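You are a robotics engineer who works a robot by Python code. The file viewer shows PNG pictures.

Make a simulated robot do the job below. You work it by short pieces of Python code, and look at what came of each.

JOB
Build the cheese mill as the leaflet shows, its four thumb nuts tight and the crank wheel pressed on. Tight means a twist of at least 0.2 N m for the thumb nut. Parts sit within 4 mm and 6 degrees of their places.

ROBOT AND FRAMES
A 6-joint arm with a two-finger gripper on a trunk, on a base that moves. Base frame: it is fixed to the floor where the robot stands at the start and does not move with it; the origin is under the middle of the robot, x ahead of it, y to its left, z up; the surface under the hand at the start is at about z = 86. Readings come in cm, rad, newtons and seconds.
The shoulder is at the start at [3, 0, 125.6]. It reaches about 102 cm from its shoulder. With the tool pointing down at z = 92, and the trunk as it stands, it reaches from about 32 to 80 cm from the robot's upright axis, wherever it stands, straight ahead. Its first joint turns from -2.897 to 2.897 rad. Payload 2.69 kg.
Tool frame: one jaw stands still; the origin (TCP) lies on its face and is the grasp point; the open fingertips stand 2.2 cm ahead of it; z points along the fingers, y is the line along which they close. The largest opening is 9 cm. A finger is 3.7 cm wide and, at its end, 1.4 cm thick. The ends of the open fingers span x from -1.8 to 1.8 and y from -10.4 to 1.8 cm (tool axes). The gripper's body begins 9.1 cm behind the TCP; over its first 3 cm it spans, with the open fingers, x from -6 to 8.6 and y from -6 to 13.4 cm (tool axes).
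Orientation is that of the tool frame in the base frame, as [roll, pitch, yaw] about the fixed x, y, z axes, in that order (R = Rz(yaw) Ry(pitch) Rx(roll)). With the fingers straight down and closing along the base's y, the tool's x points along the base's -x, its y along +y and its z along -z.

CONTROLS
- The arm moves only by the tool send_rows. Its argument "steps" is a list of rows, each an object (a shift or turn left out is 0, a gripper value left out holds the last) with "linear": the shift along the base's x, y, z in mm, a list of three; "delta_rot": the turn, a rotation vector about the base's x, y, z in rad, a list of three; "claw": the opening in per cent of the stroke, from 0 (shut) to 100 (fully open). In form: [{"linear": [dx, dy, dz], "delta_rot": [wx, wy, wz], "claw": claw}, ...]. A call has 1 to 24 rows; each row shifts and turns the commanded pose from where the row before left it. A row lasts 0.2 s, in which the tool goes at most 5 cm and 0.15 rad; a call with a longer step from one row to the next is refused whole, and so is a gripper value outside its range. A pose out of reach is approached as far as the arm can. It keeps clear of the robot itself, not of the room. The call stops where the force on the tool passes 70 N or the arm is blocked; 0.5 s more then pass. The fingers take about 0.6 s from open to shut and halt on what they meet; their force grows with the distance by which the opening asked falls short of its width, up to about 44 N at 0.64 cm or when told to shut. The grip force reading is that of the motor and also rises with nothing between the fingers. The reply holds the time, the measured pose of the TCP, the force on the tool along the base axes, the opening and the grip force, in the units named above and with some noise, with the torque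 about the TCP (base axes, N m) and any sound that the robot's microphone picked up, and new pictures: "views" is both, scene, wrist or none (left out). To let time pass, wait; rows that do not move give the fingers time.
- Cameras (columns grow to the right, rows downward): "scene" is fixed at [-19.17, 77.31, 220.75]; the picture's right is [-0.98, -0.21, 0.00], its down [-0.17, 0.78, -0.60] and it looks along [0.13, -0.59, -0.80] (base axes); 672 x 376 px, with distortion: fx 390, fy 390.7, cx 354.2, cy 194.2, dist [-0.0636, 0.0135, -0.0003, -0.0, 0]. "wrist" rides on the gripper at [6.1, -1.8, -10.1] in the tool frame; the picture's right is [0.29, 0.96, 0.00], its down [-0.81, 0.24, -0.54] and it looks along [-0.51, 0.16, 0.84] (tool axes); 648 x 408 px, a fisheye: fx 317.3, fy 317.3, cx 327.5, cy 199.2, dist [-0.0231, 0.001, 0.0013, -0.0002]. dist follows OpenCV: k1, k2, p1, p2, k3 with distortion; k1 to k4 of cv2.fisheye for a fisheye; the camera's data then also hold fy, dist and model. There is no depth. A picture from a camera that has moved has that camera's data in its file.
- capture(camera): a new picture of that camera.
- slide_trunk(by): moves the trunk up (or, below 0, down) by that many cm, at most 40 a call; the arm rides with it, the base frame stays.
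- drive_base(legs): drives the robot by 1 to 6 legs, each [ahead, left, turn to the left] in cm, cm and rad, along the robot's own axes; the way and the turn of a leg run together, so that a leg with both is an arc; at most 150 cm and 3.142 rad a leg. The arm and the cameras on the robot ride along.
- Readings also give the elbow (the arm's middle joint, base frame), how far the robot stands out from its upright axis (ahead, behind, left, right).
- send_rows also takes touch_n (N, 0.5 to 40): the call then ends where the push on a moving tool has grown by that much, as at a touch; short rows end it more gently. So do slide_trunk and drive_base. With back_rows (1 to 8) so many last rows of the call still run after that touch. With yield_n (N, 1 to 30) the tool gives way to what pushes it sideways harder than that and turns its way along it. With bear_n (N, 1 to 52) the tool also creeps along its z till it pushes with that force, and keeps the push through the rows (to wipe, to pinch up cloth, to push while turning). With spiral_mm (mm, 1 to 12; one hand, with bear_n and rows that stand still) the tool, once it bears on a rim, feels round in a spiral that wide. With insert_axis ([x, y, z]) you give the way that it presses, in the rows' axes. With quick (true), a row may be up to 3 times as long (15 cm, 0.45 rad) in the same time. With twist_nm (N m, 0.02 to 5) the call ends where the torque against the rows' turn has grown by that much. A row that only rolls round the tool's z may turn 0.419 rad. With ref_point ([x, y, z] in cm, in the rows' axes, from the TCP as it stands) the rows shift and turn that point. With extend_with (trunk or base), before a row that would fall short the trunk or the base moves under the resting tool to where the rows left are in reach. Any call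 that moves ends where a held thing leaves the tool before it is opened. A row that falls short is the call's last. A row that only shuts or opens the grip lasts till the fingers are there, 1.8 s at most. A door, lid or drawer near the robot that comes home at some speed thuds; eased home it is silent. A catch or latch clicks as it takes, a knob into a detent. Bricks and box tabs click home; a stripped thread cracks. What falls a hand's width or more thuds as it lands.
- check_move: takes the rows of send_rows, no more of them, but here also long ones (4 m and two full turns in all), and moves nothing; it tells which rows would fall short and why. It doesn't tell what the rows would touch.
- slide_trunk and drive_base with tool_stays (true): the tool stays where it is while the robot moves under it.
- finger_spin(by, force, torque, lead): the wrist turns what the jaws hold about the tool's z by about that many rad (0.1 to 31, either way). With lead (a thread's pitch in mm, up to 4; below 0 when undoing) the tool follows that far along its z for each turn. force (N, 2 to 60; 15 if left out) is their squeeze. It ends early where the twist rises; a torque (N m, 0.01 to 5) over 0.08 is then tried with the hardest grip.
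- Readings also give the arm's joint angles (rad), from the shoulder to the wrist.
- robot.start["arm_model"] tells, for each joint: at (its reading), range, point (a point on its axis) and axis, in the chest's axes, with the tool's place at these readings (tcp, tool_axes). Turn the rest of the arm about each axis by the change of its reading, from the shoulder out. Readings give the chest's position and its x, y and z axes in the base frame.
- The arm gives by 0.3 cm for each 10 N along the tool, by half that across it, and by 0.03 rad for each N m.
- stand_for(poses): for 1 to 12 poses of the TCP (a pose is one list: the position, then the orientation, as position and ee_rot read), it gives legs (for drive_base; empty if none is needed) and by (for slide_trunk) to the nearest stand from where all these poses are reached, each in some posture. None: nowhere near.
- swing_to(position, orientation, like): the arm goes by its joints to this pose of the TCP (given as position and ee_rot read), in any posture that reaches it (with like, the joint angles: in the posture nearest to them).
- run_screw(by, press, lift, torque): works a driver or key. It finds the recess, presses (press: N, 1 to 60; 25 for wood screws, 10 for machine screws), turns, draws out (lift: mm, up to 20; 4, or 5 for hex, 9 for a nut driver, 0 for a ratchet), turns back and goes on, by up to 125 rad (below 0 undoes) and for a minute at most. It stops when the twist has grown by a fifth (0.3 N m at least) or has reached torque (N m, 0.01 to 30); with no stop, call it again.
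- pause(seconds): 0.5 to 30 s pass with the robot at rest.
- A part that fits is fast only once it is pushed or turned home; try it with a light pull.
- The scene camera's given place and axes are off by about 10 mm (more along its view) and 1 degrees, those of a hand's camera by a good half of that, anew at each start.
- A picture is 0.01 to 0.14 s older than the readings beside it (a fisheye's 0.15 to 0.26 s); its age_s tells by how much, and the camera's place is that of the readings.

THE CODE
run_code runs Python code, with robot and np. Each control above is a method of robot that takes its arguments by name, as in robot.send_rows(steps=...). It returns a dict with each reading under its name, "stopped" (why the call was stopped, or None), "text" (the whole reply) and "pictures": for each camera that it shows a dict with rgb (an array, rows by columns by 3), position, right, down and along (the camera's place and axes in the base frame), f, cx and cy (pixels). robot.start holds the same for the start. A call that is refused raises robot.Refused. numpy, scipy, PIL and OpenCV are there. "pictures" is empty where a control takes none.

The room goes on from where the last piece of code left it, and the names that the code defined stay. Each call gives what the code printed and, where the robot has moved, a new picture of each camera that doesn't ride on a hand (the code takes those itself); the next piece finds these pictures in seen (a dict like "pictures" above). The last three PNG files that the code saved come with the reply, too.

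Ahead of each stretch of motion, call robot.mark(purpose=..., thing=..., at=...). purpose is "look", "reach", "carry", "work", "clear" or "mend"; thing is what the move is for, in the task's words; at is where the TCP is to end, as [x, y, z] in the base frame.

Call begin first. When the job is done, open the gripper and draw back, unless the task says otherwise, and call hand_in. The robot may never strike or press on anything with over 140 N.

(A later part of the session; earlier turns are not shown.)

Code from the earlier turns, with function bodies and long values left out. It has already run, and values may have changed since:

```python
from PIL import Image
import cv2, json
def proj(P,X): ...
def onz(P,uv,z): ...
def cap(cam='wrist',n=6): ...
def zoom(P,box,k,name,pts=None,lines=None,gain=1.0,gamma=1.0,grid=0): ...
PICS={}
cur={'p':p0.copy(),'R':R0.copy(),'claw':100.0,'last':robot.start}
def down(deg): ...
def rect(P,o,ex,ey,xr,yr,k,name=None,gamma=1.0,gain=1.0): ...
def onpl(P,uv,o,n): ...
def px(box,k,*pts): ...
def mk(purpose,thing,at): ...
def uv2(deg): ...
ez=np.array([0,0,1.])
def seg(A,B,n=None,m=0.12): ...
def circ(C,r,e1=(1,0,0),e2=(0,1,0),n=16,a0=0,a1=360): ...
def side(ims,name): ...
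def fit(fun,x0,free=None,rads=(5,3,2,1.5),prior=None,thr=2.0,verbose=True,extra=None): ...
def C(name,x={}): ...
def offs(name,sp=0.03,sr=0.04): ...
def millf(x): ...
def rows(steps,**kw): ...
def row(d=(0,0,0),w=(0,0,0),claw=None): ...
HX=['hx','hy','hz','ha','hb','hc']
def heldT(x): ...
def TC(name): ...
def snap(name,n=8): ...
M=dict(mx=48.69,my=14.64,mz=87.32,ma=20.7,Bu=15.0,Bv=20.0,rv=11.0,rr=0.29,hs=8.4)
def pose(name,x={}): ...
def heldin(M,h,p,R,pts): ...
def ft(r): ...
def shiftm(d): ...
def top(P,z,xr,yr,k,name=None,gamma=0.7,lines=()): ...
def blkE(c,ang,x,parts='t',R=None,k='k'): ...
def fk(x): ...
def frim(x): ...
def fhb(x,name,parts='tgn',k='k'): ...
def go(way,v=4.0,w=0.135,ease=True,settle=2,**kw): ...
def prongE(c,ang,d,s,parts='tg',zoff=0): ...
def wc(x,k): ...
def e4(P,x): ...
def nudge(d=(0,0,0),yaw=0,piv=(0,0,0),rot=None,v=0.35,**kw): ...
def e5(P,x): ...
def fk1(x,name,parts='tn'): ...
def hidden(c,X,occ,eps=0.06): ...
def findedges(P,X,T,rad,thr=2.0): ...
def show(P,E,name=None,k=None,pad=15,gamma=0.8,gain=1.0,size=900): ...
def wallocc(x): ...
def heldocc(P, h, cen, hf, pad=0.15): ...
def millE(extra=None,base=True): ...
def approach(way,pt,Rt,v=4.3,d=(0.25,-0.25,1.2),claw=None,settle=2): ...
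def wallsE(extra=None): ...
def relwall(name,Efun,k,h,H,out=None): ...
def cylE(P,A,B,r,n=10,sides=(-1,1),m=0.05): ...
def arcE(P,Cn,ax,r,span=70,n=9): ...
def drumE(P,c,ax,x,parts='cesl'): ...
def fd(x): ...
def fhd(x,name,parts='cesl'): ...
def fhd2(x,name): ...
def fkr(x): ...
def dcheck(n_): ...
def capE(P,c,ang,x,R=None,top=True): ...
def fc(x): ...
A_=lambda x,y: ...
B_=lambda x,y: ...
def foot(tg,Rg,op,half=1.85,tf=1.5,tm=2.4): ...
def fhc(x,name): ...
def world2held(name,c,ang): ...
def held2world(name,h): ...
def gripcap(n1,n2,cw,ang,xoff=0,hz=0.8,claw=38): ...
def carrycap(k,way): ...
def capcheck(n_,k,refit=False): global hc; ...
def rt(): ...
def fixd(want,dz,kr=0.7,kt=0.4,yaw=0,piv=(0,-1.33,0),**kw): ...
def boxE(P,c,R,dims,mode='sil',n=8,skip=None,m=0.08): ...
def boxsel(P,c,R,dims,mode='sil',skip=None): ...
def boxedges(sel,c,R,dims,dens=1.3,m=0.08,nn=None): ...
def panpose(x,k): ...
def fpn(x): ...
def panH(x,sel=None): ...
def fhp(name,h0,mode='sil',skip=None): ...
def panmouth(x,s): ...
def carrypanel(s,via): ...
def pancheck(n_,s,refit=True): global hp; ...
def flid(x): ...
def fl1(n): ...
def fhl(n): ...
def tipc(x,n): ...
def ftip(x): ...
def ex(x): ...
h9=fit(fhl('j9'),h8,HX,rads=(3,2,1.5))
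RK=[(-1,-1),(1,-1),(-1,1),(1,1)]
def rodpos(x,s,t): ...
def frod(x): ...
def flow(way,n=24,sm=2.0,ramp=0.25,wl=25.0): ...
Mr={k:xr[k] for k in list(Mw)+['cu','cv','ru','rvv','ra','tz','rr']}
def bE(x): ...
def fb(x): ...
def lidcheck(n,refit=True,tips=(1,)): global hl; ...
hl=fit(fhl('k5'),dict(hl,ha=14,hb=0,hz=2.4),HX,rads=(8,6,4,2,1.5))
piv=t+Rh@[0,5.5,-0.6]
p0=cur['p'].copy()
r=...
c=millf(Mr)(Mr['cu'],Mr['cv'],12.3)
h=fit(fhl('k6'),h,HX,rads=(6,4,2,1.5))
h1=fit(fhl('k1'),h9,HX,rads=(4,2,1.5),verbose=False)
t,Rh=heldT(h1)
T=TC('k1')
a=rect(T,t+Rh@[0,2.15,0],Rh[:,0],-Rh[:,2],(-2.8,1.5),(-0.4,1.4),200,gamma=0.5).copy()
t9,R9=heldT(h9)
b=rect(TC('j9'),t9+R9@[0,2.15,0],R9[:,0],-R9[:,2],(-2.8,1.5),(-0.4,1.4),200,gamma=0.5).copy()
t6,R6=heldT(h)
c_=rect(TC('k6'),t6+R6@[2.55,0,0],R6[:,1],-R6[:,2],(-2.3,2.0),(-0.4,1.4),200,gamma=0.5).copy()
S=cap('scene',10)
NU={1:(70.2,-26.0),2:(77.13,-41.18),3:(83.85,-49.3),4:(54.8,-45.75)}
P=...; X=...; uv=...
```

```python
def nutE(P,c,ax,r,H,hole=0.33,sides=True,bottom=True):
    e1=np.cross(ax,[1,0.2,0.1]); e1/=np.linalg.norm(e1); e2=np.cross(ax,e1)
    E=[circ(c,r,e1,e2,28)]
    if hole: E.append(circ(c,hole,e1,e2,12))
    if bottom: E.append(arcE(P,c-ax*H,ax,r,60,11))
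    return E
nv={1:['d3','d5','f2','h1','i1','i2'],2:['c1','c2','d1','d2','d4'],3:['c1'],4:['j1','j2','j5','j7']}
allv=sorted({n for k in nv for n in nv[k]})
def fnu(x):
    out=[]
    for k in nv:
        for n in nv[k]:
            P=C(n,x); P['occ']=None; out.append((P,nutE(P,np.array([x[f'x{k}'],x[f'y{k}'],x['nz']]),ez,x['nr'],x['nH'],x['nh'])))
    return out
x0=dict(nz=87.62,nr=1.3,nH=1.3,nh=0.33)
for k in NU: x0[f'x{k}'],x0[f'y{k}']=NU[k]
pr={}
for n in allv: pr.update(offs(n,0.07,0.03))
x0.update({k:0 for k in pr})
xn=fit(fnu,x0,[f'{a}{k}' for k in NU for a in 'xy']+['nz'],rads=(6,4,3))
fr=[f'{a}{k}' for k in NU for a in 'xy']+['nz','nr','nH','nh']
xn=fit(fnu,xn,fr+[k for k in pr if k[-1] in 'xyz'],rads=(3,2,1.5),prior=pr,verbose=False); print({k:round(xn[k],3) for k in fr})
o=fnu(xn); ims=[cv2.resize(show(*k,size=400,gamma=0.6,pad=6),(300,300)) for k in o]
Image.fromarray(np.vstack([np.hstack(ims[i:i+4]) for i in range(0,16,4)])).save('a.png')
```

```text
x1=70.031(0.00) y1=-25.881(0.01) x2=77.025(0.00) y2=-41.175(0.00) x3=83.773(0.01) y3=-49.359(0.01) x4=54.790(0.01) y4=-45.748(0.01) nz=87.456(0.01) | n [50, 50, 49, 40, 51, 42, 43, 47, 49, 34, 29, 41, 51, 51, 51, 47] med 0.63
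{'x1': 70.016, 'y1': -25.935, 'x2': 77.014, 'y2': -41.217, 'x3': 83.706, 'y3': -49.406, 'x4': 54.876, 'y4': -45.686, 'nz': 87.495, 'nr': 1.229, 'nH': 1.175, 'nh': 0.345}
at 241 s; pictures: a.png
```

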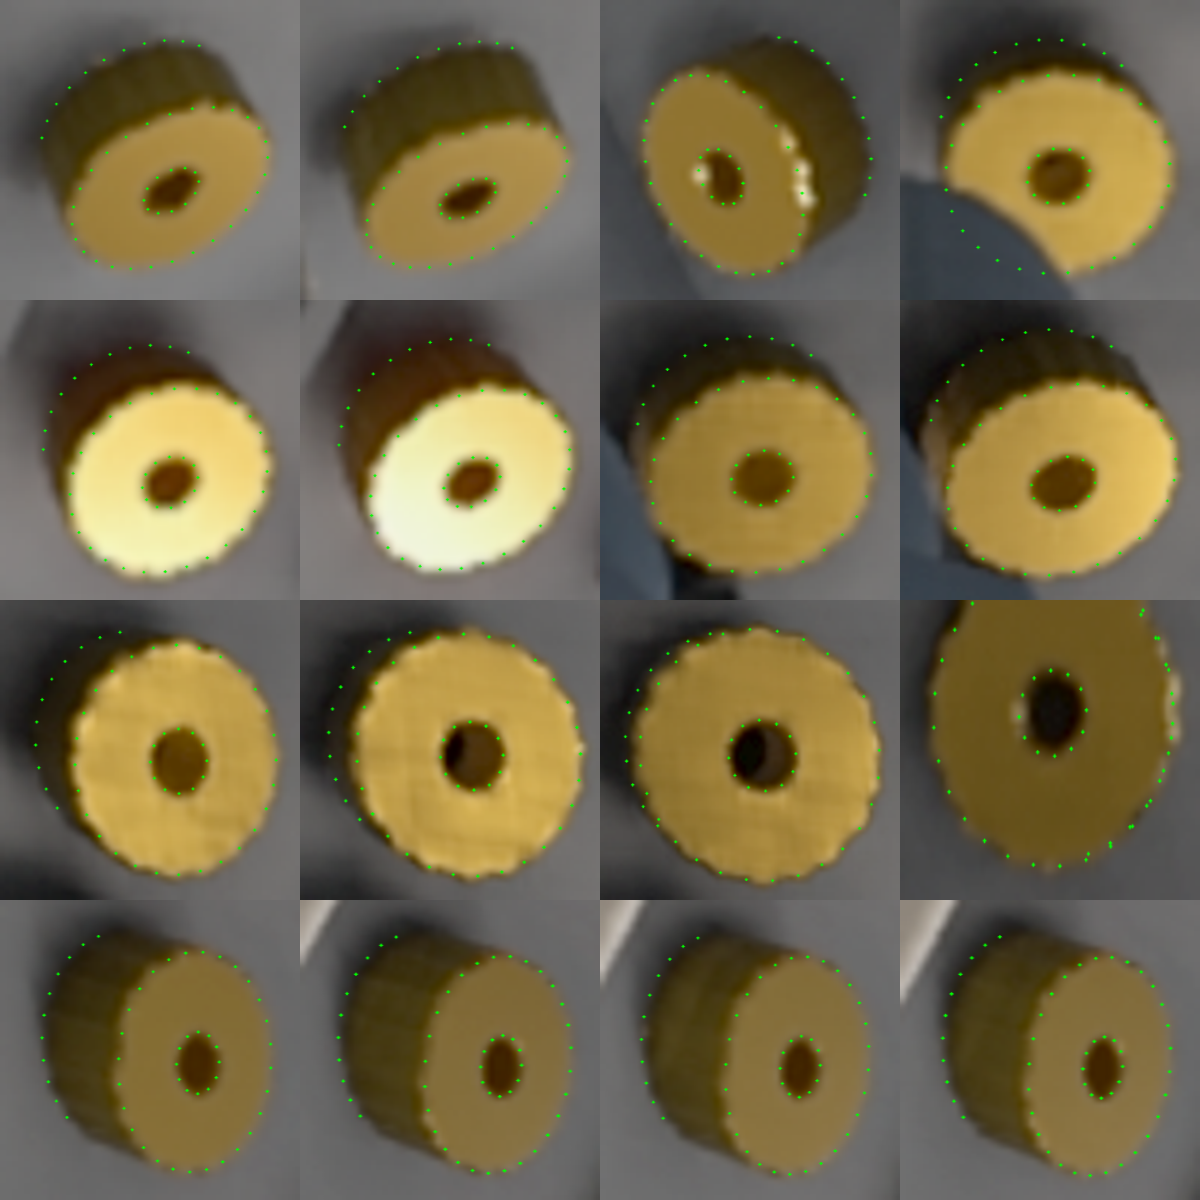

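```python
S=cap('scene',8)
zoom(S,(40,150,260,310),5,'a.png')
print(onz(S,px((0,0),1,(215,232)),99.93), millf(M)(0,0,12.43))
B=onz(S,np.array([[172.5,203],[137.5,296]]),86.0); print(B)
e=(B[1]-B[0])/np.linalg.norm(B[1]-B[0])
for b,uv in zip(B,([110.5,162.5],[56.5,260.5])): print(onpl(S,np.array([uv]),b,e))
for s,t in RK: print(rodpos(Mr,s,t))
```

```text
[[45.965 15.151 99.93 ]] [48.72 14.52 99.93]
[[77.829 -1.69  86.   ]
 [70.514 40.026 86.   ]]
[[ 92.649   0.909 111.67 ]]
[[ 85.244  42.609 112.446]]
[46.671  7.966 87.5  ]
[54.512 10.922 87.5  ]
[42.797 18.239 87.5  ]
[50.638 21.196 87.5  ]
at 241 s; pictures: a.png
```

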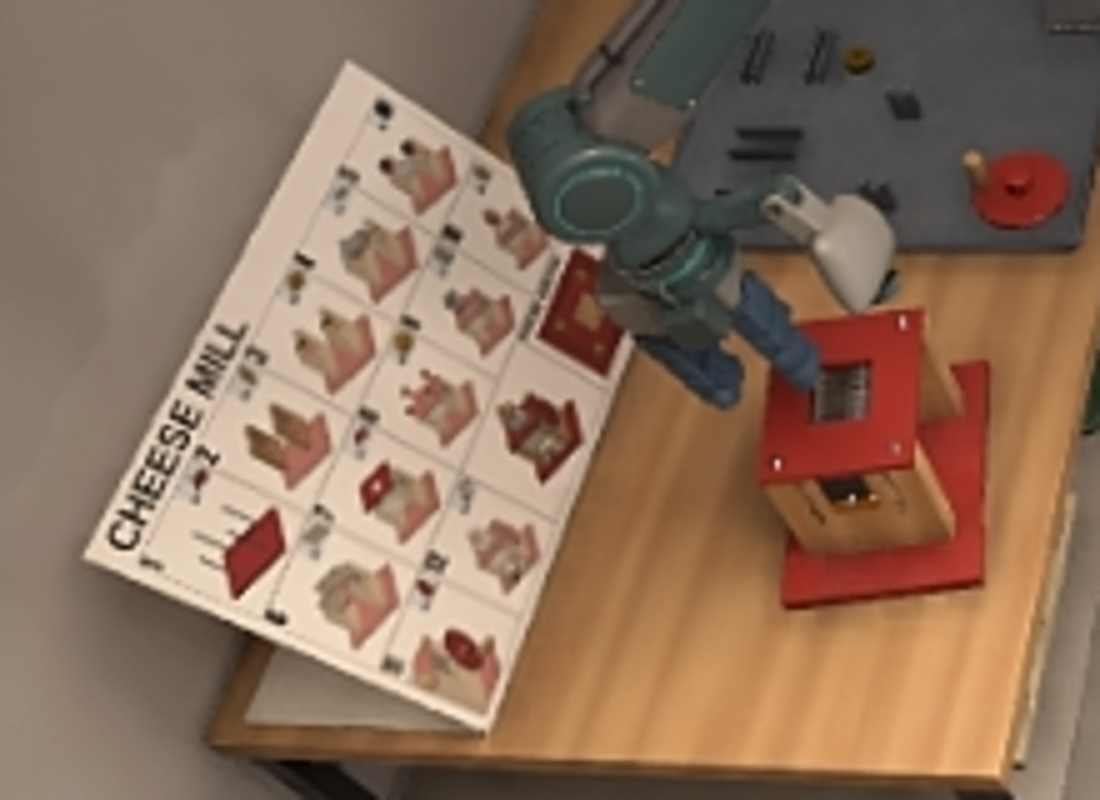

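```python
NU={k:np.array([xn[f'x{k}'],xn[f'y{k}'],87.5]) for k in NU}; NR,NH=1.23,1.17
def fhn(n,bottom=False):
    T=TC(n); T['occ']=None
    def fn(x):
        t,R=heldT(x); return [(T,nutE(T,t,R[:,2],NR,NH,0.345,bottom=bottom))]
    return fn
def nutsee(n,c,bottom=True):
    P=snap(n); h=world2held(n,c,0); h.update(ha=0,hb=0,hc=0)
    h=fit(fhn(n,bottom),h,['hx','hy','hz'],rads=(7,5,3,2,1.5),prior={'hz':(h['hz'],0.05)})
    side([show(*fhn(n,bottom)(h)[0],size=600,gamma=0.6),zoom(P,(0,0,648,408),2,None,gamma=0.7)],'a.png'); return h
def reachnut(k,ang,via,n=24,claw=38):
    uc,vc=uv2(ang); tg=NU[k]+vc*(NR+0.3); tg[2]=86.33+2.2
    st,pp=flow(via+[(tg+ez*5.5,down(ang),claw),(tg+ez*2.3,down(ang),claw)],n-2,sm=1.5,ramp=(0.12,0.25))
    print(robot.check_move(steps=st)['text'])
    mk('reach','thumb nut',tg); return rows(st+[row(),row()])
p=cur['p']
r=reachnut(1,12,[(p+[2,-5,0.5],down(98),38),(NU[1]+[-4,8,11],down(25),38)])
h=nutsee('m1',NU[1])
```

```text
flow max step 2.78 max turn 0.111
every row is in reach
t 246.7 p [69.6, -24.6, 90.92] rot [-3.132, -0.001, -2.925] F [0.8, -0.3, 0.1] T [-0.01, 0.03, 0.02] w 3.4 ff 0.0 stop None
    mean force: [0.13, -0.01, -0.1] | joints allow a turn about the tool's z of: [2.967, -2.793]
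    tool [ 69.703 -24.569  90.903]
hx=-0.102(0.02) hy=-1.464(0.01) hz=3.359(0.04) | n [51] med 0.24
at 247 s; pictures: scene, a.png
```

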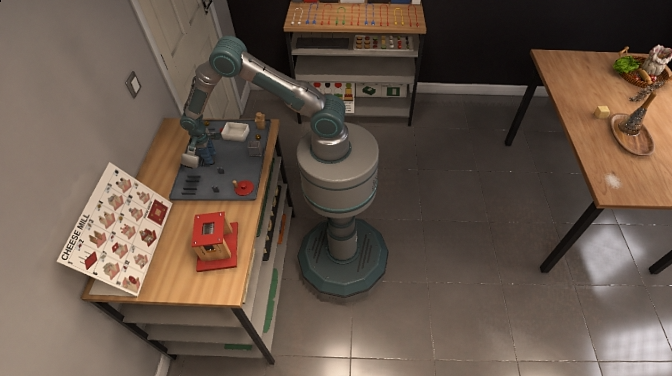

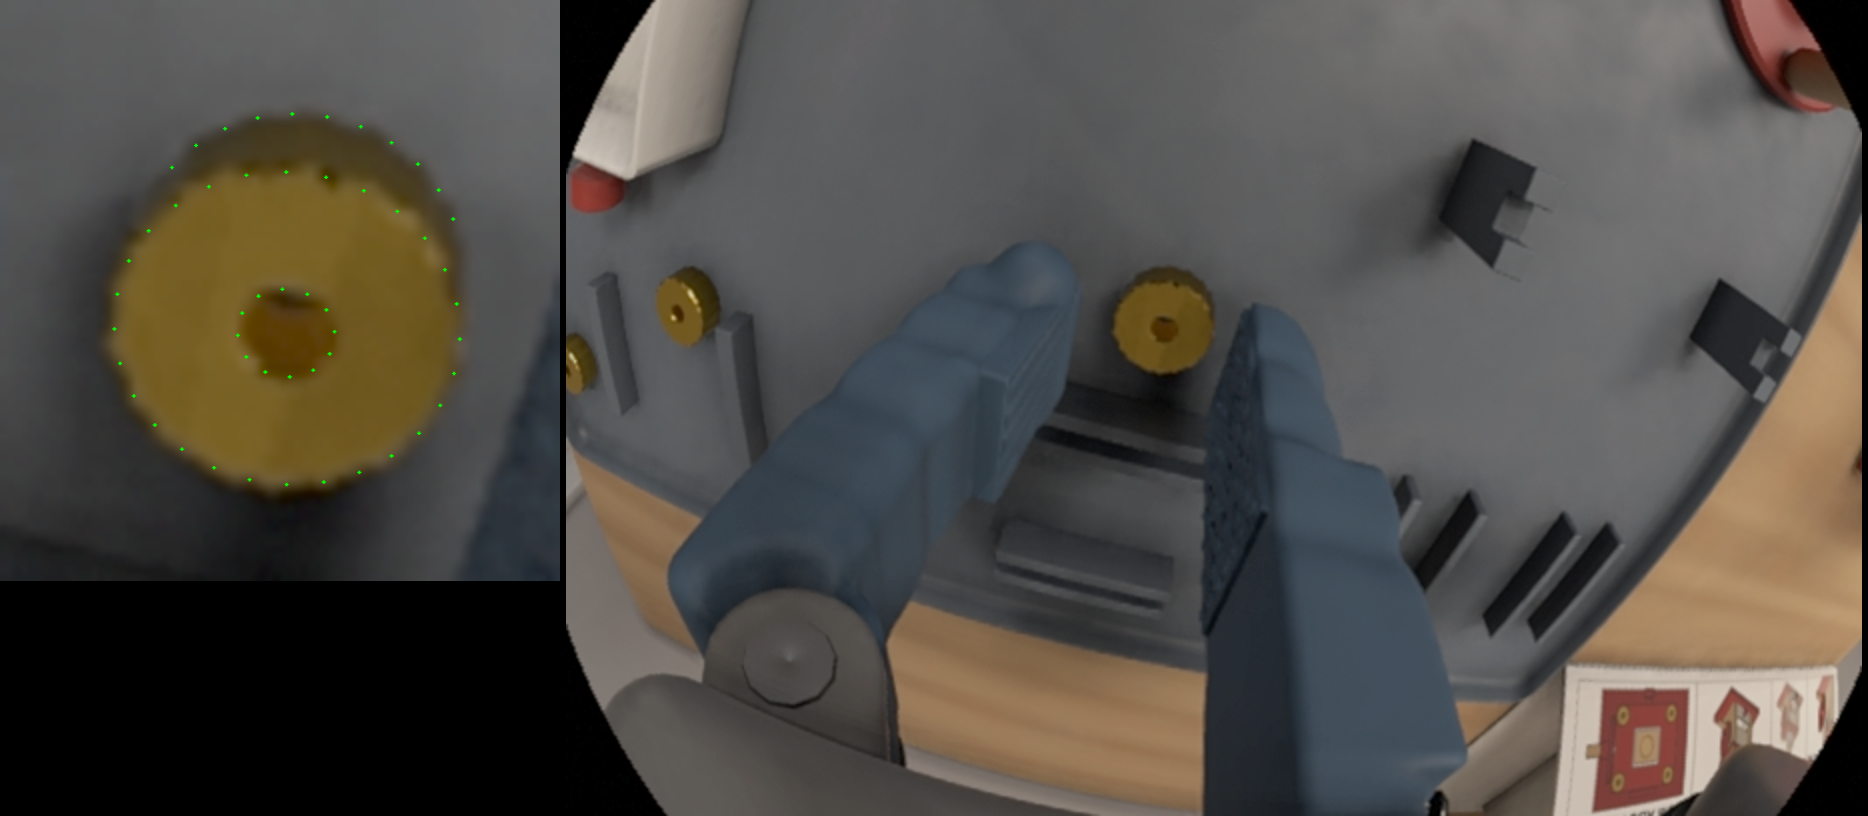

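```python
def gripnut(h,n,claw=22.5):
    R=cur['R']; d=R@[h['hx'],h['hy']+NR+0.08,0]; D=h['hz']-(2.2-NH)
    r=rows([row(d*0.5-ez*D*0.22,claw=34),row(d*0.5-ez*D*0.22),row(-ez*D*0.22),row(-ez*D*0.2)]+[row(-ez*0.15)]*5,touch_n=2.5)
    assert r['stopped'] and cur['p'][2]<88.75
    r=rows([row(-ez*0.04,claw=29),row(claw=claw),row(),row(ez*0.3),row(ez*0.5),row(),row()])
    P=snap(n); hn=fit(fhn(n,True),dict(hx=0,hy=-NR+0.04,hz=1.03,ha=0,hb=0,hc=0),['hx','hy','hz','ha','hb'],rads=(6,4,2,1.5),prior={'ha':(0,1),'hb':(0,1)})
    side([show(*fhn(n,True)(hn)[0],size=600,gamma=0.6),zoom(P,(200,80,420,260),4,None,gamma=0.7)],'a.png'); return hn
hn=gripnut(h,'m2')
```

```text
t 249.0 p [69.84, -24.48, 88.53] rot [-3.132, -0.003, -2.925] F [-0.3, -0.2, 1.1] T [0.0, 0.01, 0.0] w 3.07 ff 0.0 stop stopped in row 9: the force on the tool changed by as much as was asked; the commanded pose now lies on the row's line, as far along as the tool got
    joints allow a turn about the tool's z of: [2.967, -2.793] | stopped in row 9: the force on the tool changed by as much as was asked; the commanded pose now lies on the row's line, as far along as the tool got
    tool [ 69.86  -24.569  88.524]
t 250.9 p [69.79, -24.49, 89.28] rot [-3.132, 0.002, -2.927] F [0.2, -0.5, -0.4] T [0.01, 0.0, -0.02] w 2.38 ff 25.2 stop None
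    mean force: [-0.19, -0.21, -0.57] | joints allow a turn about the tool's z of: [2.967, -2.793]
    tool [ 69.837 -24.454  89.277]
hx=0.204(0.03) hy=-1.211(0.01) hz=0.883(0.05) ha=1.004(0.69) hb=-0.713(0.59) | n [42] med 0.33
at 251 s; pictures: scene, a.png
```

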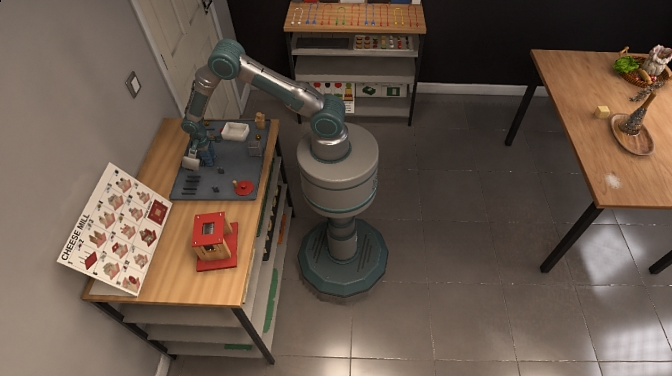

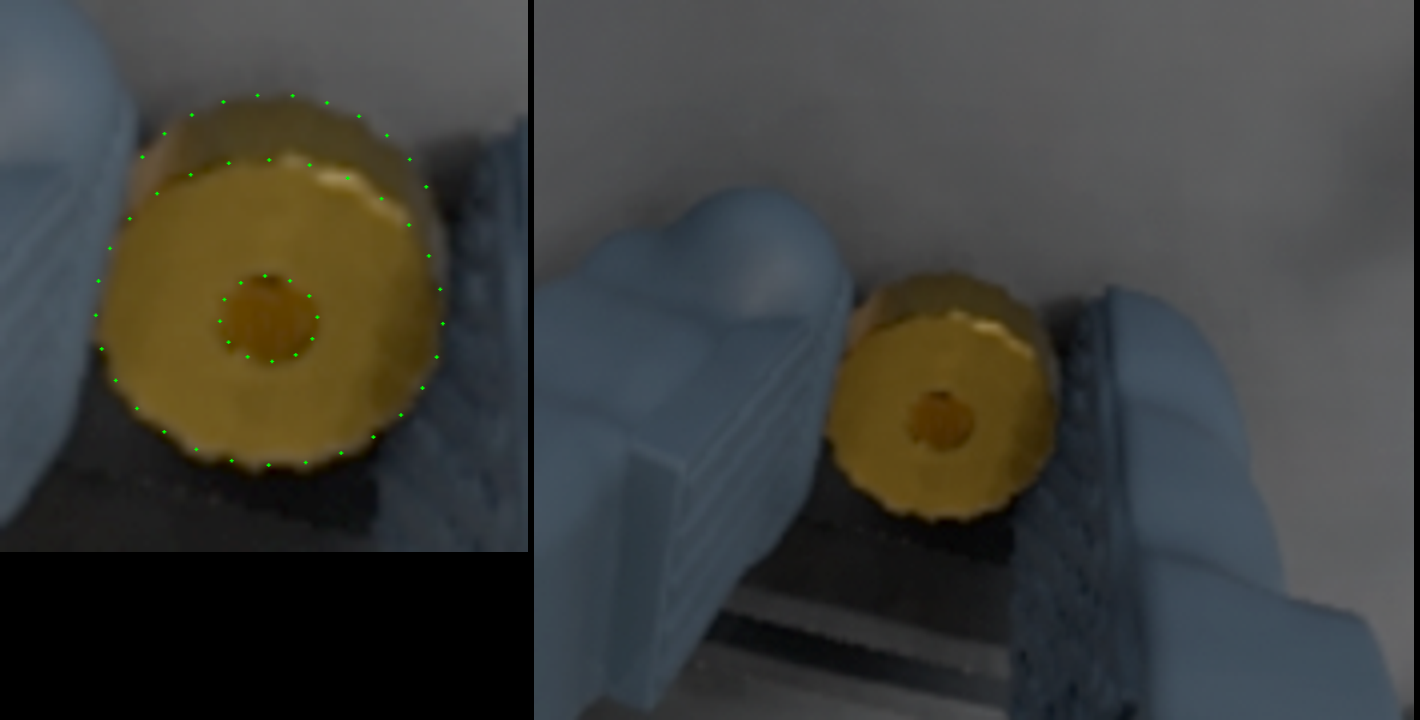

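```python
NRv=1.245
def fitnut(n,h0,free=('hx','hy','ha','hb')):
    T=TC(n); T['occ']=None
    def fn(x):
        t,R=heldT(x); return [(T,nutE(T,t,R[:,2],x['r'],NH,0.345))]
    x=fit(fn,dict(h0,r=h0.get('r',1.24)),list(free)+['r'],rads=(3,2,1.5),prior={'ha':(0,0.7),'hb':(0,0.7)}); return x,fn
hn,_=fitnut('m2',dict(hn,hz=1.02,hx=0.12))
LZ=99.93; TZ=100.66
RODS={i:rodpos(Mr,*RK[i])*[1,1,0]+ez*TZ for i in range(4)}
def carrynut(i,ang,via,hv=0.45):
    Rt=down(ang); pt=RODS[i]+ez*(NH+hv)-Rt@[hn['hx'],hn['hy'],hn['hz']]
    st,pp=flow(via+[(pt+ez*3.2+shiftm((0.3,-1.0,0)),down(ang-6)),(pt+ez*1.0,Rt)],24,sm=1.5,ramp=(0.1,0.14),wl=25)
    print(robot.check_move(steps=st)['text'])
    mk('carry','thumb nut',pt-ez*hv); r=rows(st); assert not r['stopped']
    d=pt-cur['p']; r=rows([row(d*0.4),row(d*0.35),row(d*0.25),row(),row()]); print(cur['p']-pt,r['joint angles']); return r
p=cur['p']
r=carrynut(0,165,[(p+[0,0.3,4],down(20)),(p+[-8,12,13.5],down(90))])
P=snap('m3'); zoom(P,(100,0,600,330),3,'a.png',gamma=0.7)
```

```text
hx=0.130(0.01) hy=-1.205(0.01) ha=0.523(0.58) hb=-0.476(0.52) r=1.243(0.01) | n [42] med 0.31
flow max step 2.48 max turn 0.124
every row is in reach
t 256.3 p [46.32, 6.67, 104.34] rot [3.133, -0.002, -0.264] F [0.2, -0.2, -1.7] T [0.0, -0.01, -0.03] w 2.38 ff 25.6 stop None
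    joints allow a turn about the tool's z of: [4.887, -0.873]
    tool [ 46.366   6.799 104.286]
t 258.0 p [46.1, 6.62, 103.17] rot [3.133, -0.002, -0.264] F [0.1, -0.9, -0.4] T [0.02, -0.02, 0.01] w 2.38 ff 25.9 stop None
    mean force: [-0.19, 0.03, -0.39] | joints allow a turn about the tool's z of: [4.887, -0.873]
    tool [ 46.181   6.707 103.171]
[-0.053 -0.128 -0.129] [-0.857, 0.51, 0.0, 1.958, -0.009, 0.677, -2.011]
at 258 s; pictures: scene, a.png
```

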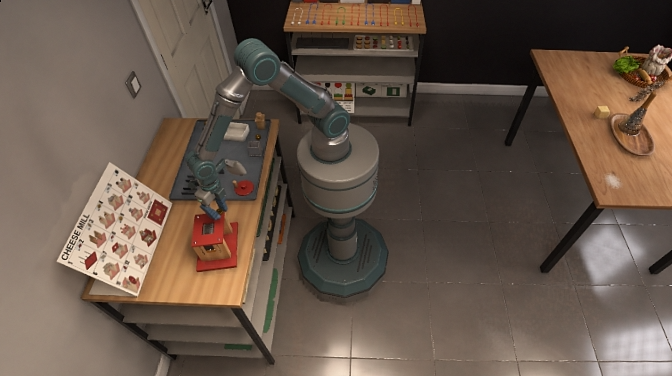

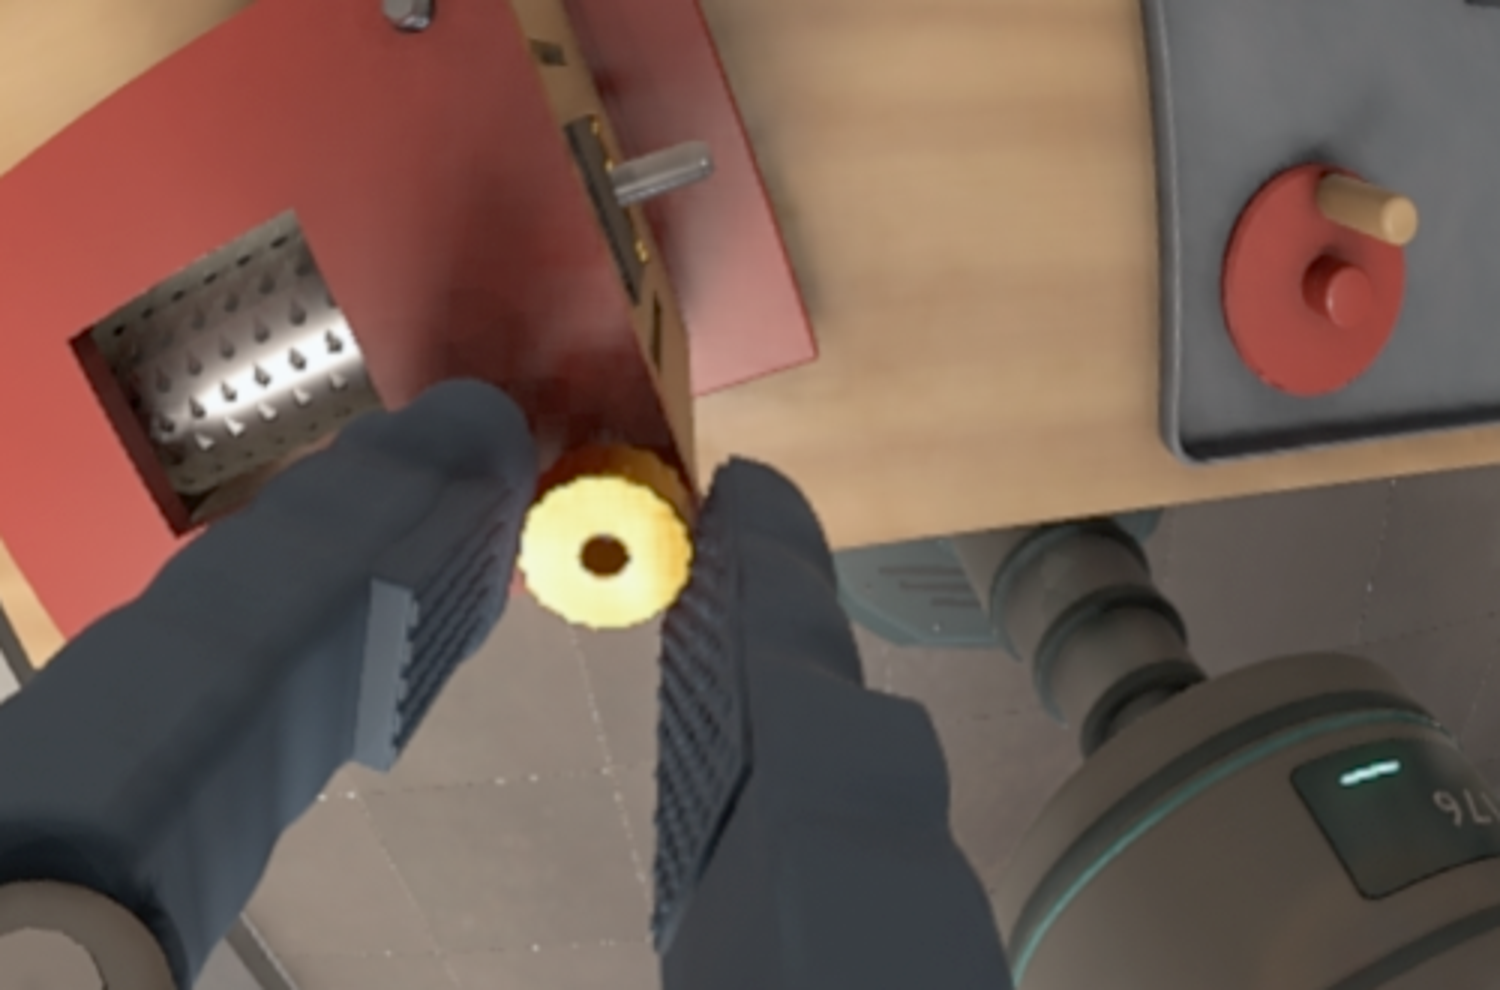

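```python
LC=np.array([48.66,14.62,LZ]); LA=20.72
LC=millf(Mr)(-0.04,0.12,12.43)
def seelid(n,nuts=(),held=True,out='a.png',sz=0.07):
    "pose offsets of picture n from the lid's edges"
    def fn(x):
        P=C(n,x); occ=[(RODS[i]*[1,1,0]+ez*(LZ+0.9),np.eye(3),(1.4,1.4,1.0)) for i in nuts]
        if held: occ.append(heldocc(P,hn,(0,0,-NH/2),(1.3,1.3,0.6),0.15))
        P['occ']=occ; u,v=uv2(LA); f=lambda a,b:LC+u*a+v*b; E=[]
        for a,b,m in ((5.505,6.8,22),(2.15,2.553,10)):
            E+=[seg(f(-a,-b),f(-a,b),m,0.04),seg(f(a,-b),f(a,b),m,0.04),seg(f(-a,-b),f(a,-b),m,0.04),seg(f(-a,b),f(a,b),m,0.04)]
        return [(P,E)]
    pri=offs(n,0.2,0.08); pri[n+'_z']=(0,sz); pri[n+'_c']=(0,0.3)
    x=fit(fn,{k:0 for k in pri},prior=pri,rads=(6,4,2.5,1.5))
    if out: show(*fn(x)[0],out,size=1200,gamma=0.7)
    return x
u_,v_=uv2(LA); RODS={i:LC+u_*s*4.19+v_*t*5.49+ez*(TZ-LZ) for i,(s,t) in enumerate(RK)}
def nutcheck(n,i,nuts=(),refit=True,free=('hx','hy','ha','hb')):
    global hn
    P=snap(n)
    if refit: hn,f=fitnut(n,hn,free)
    x=seelid(n,nuts); p,R=pose(n,x); t,Rh=heldT(hn); b=p+R@(t-Rh[:,2]*NH); ax=R@Rh[:,2]
    d=b-RODS[i]; print('nut bottom - rod tip (world)',d,'axis lean deg',np.degrees(ax[:2]),'tool lean',np.degrees(-R[:2,2])); return d
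d=nutcheck('m4',0)
```

```text
hx=0.118(0.01) hy=-1.218(0.00) ha=0.084(0.50) hb=0.686(0.43) r=1.226(0.00) | n [51] med 0.18
m4_x=0.157(0.02) m4_y=0.142(0.01) m4_z=0.087(0.02) m4_a=-0.016(0.07) m4_b=-0.040(0.07) m4_c=0.028(0.09) | n [74] med 0.11
nut bottom - rod tip (world) [ 0.12  -0.027  0.398] axis lean deg [-0.715  0.583] tool lean [-0.031  0.486]
at 258 s; pictures: a.png
```

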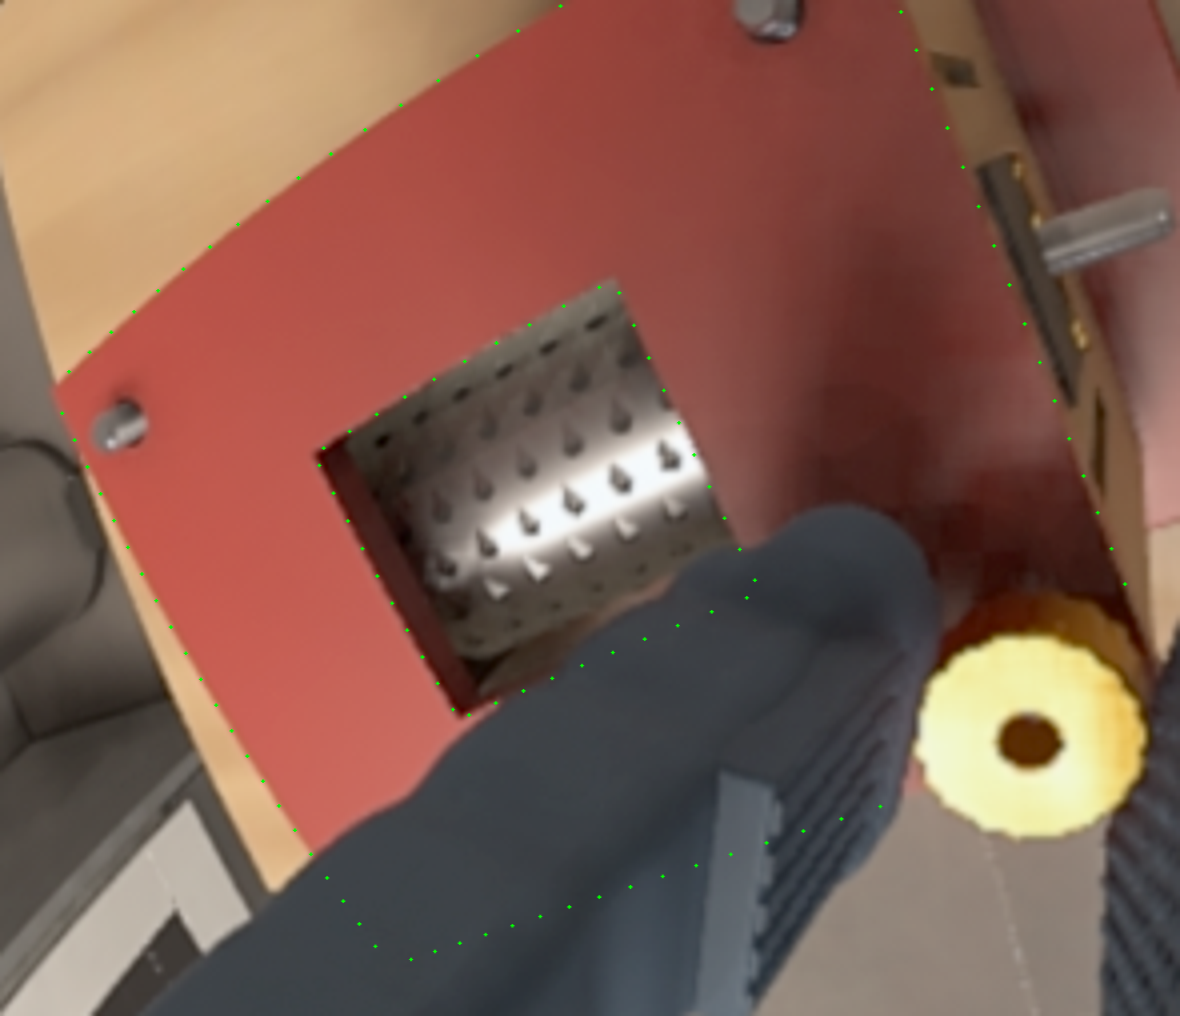

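```python
p0=cur['p'].copy()
r=rows([row([-0.1,0.02,-0.08],[0.004,0,0]),row(-ez*0.12)]+[row(-ez*0.15)]*6,touch_n=3)
print('went',cur['p']-p0); d=nutcheck('m5',0)
```

```text
t 259.3 p [46.08, 6.64, 102.99] rot [3.139, 0.003, -0.265] F [0.2, -0.5, 0.6] T [0.03, 0.03, -0.03] w 2.38 ff 25.6 stop stopped in row 4: the force on the tool changed by as much as was asked; the commanded pose now lies on the row's line, as far along as the tool got
    joints allow a turn about the tool's z of: [4.887, -0.873] | stopped in row 4: the force on the tool changed by as much as was asked; the commanded pose now lies on the row's line, as far along as the tool got
    tool [ 46.103   6.745 103.008]
went [-0.078  0.038 -0.163]
hx=0.118(0.01) hy=-1.218(0.00) ha=0.158(0.50) hb=0.516(0.41) r=1.225(0.00) | n [50] med 0.17
m5_x=0.071(0.02) m5_y=-0.040(0.01) m5_z=-0.026(0.02) m5_a=-0.054(0.07) m5_b=-0.033(0.07) m5_c=-0.034(0.09) | n [73] med 0.11
nut bottom - rod tip (world) [-0.052 -0.154  0.129] axis lean deg [-0.397  0.065] tool lean [0.143 0.082]
at 259 s; pictures: scene, a.png
```

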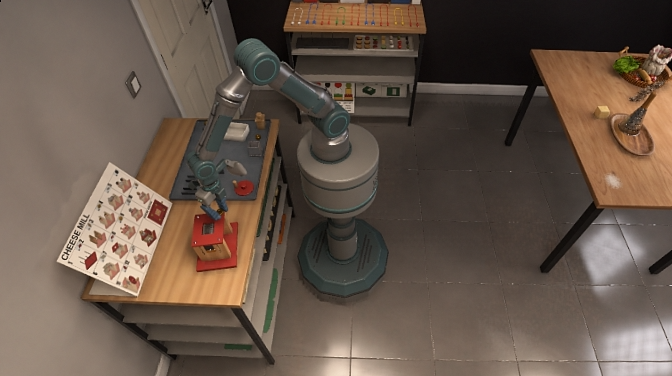

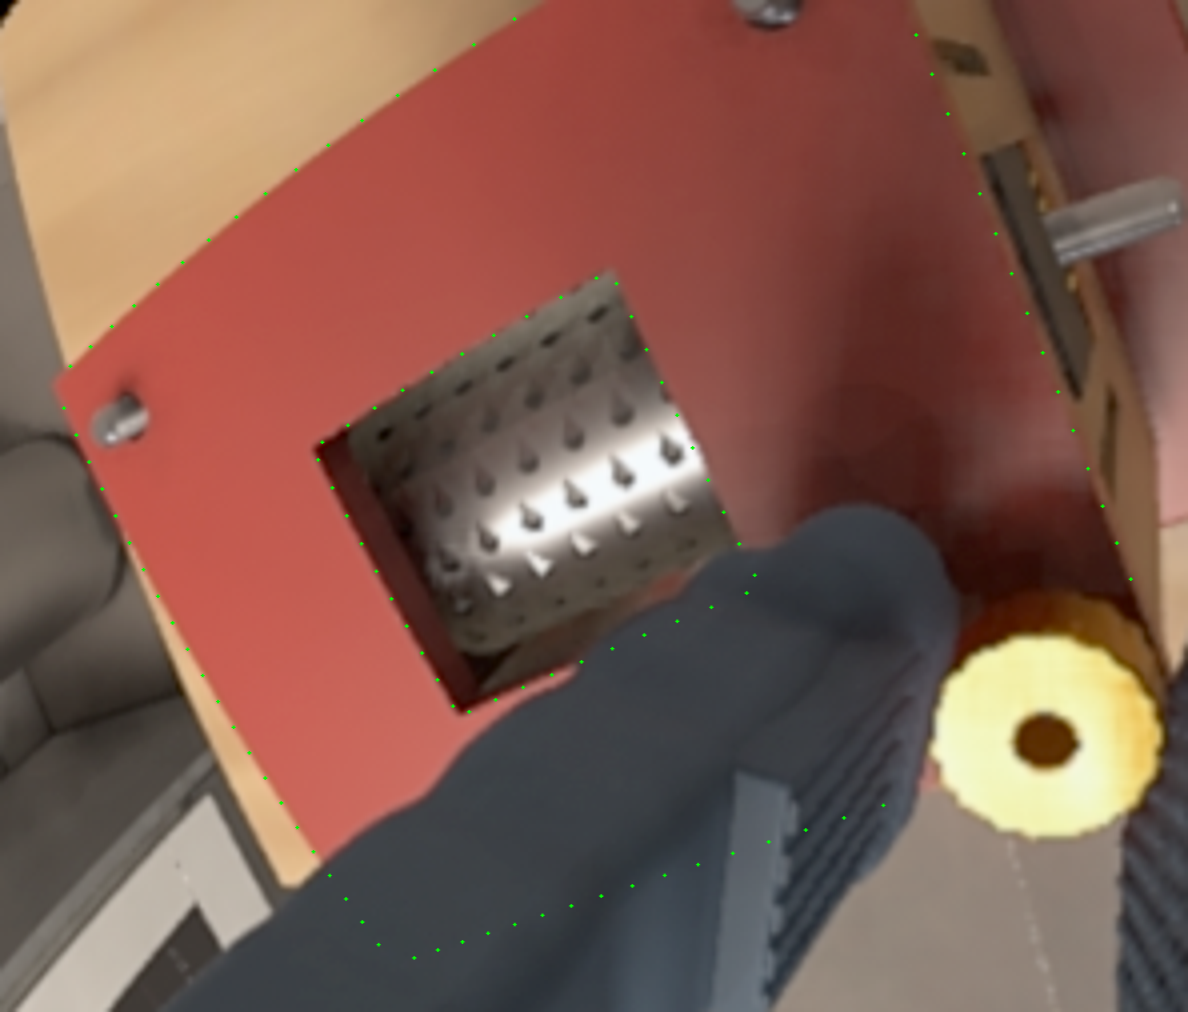

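```python
p0=cur['p'].copy()
r=rows([row([0.03,0.08,0.03]),row([0.02,0.05,0.0])]+[row(-ez*0.12)]*6,touch_n=3)
print('went',cur['p']-p0); d=nutcheck('m6',0)
```

```text
t 260.9 p [45.98, 6.84, 102.99] rot [3.139, 0.003, -0.265] F [0.2, -0.2, 0.0] T [-0.03, 0.0, 0.03] w 2.38 ff 25.2 stop stopped in row 5: the force on the tool changed by as much as was asked; the commanded pose now lies on the row's line, as far along as the tool got
    joints allow a turn about the tool's z of: [4.887, -0.873] | stopped in row 5: the force on the tool changed by as much as was asked; the commanded pose now lies on the row's line, as far along as the tool got
    tool [ 46.046   6.867 102.904]
went [-0.056  0.122 -0.104]
hx=0.119(0.01) hy=-1.217(0.00) ha=0.045(0.52) hb=0.590(0.42) r=1.226(0.00) | n [51] med 0.19
m6_x=0.123(0.02) m6_y=0.020(0.01) m6_z=0.118(0.02) m6_a=-0.044(0.07) m6_b=-0.039(0.07) m6_c=-0.002(0.09) | n [73] med 0.12
nut bottom - rod tip (world) [-0.054  0.022  0.169] axis lean deg [-0.436  0.249] tool lean [0.145 0.138]
at 261 s; pictures: scene, a.png
```

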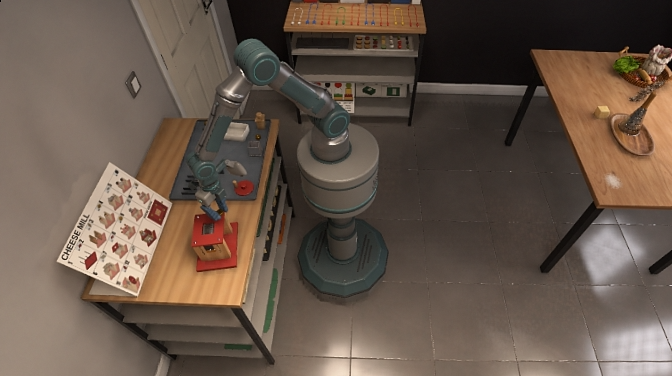

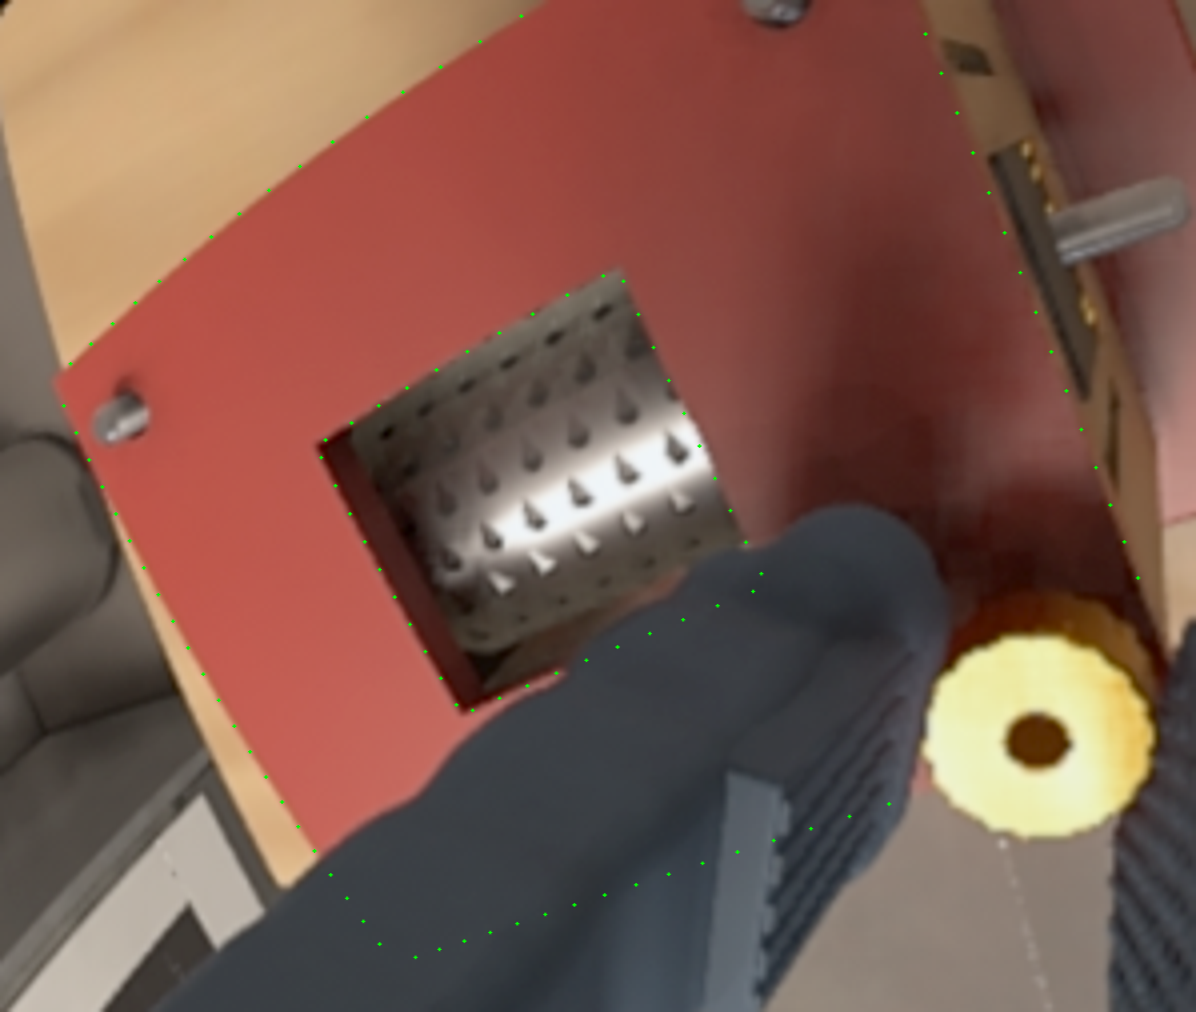

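```python
def turnnut(total,step=0.2,bear=3.0,twist=0.15,fix=(0,0,0)):
    R=cur['R']; ref=R@[hn['hx'],hn['hy'],hn['hz']+0.6]; n=int(np.ceil(total/step)); ax=R[:,2]
    st=[row((0,0,0),ax*total/n) for i in range(n)]
    return rows(st,ref_point=[float(x) for x in ref],bear_n=bear,twist_nm=twist)
mk('work','thumb nut',RODS[0]+ez*1.5)
c0=cur['p']+cur['R']@[hn['hx'],hn['hy'],hn['hz']]
try: r=turnnut(4.6,0.2)
except robot.Refused as e: print('refused',e); r=turnnut(3.5,0.148)
print('nut moved',cur['p']+cur['R']@[hn['hx'],hn['hy'],hn['hz']]-c0,r['joint angles'])
r=rows([row(),row()]) if False else r
d=nutcheck('m7',0); zoom(PICS['m7'],(100,0,600,330),3,'b.png',gamma=0.7)
```

```text
refused row 1 steps farther than a row can; nothing moved
t 266.1 p [47.24, 9.11, 102.98] rot [-3.138, -0.01, 2.516] F [2.7, 0.0, 4.1] T [-0.02, -0.05, 0.02] w 2.38 ff 25.4 stop None
    joints allow a turn about the tool's z of: [1.396, -4.363]
    tool [ 47.248   9.054 102.878]
nut moved [-0.049  0.13  -0.016] [-0.864, 0.557, 0.0, 1.878, 0.01, 0.71, 1.485]
hx=0.117(0.01) hy=-1.207(0.01) ha=0.472(0.55) hb=0.962(0.49) r=1.233(0.01) | n [44] med 0.32
m7_x=-0.129(0.02) m7_y=0.060(0.01) m7_z=-0.008(0.02) m7_a=-0.077(0.08) m7_b=-0.047(0.07) m7_c=3.094(0.14) | n [82] med 0.43
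nut bottom - rod tip (world) [-0.338  0.164  0.028] axis lean deg [ 1.568 -0.103] tool lean [0.504 0.021]
at 266 s; pictures: scene, a.png, b.png
```

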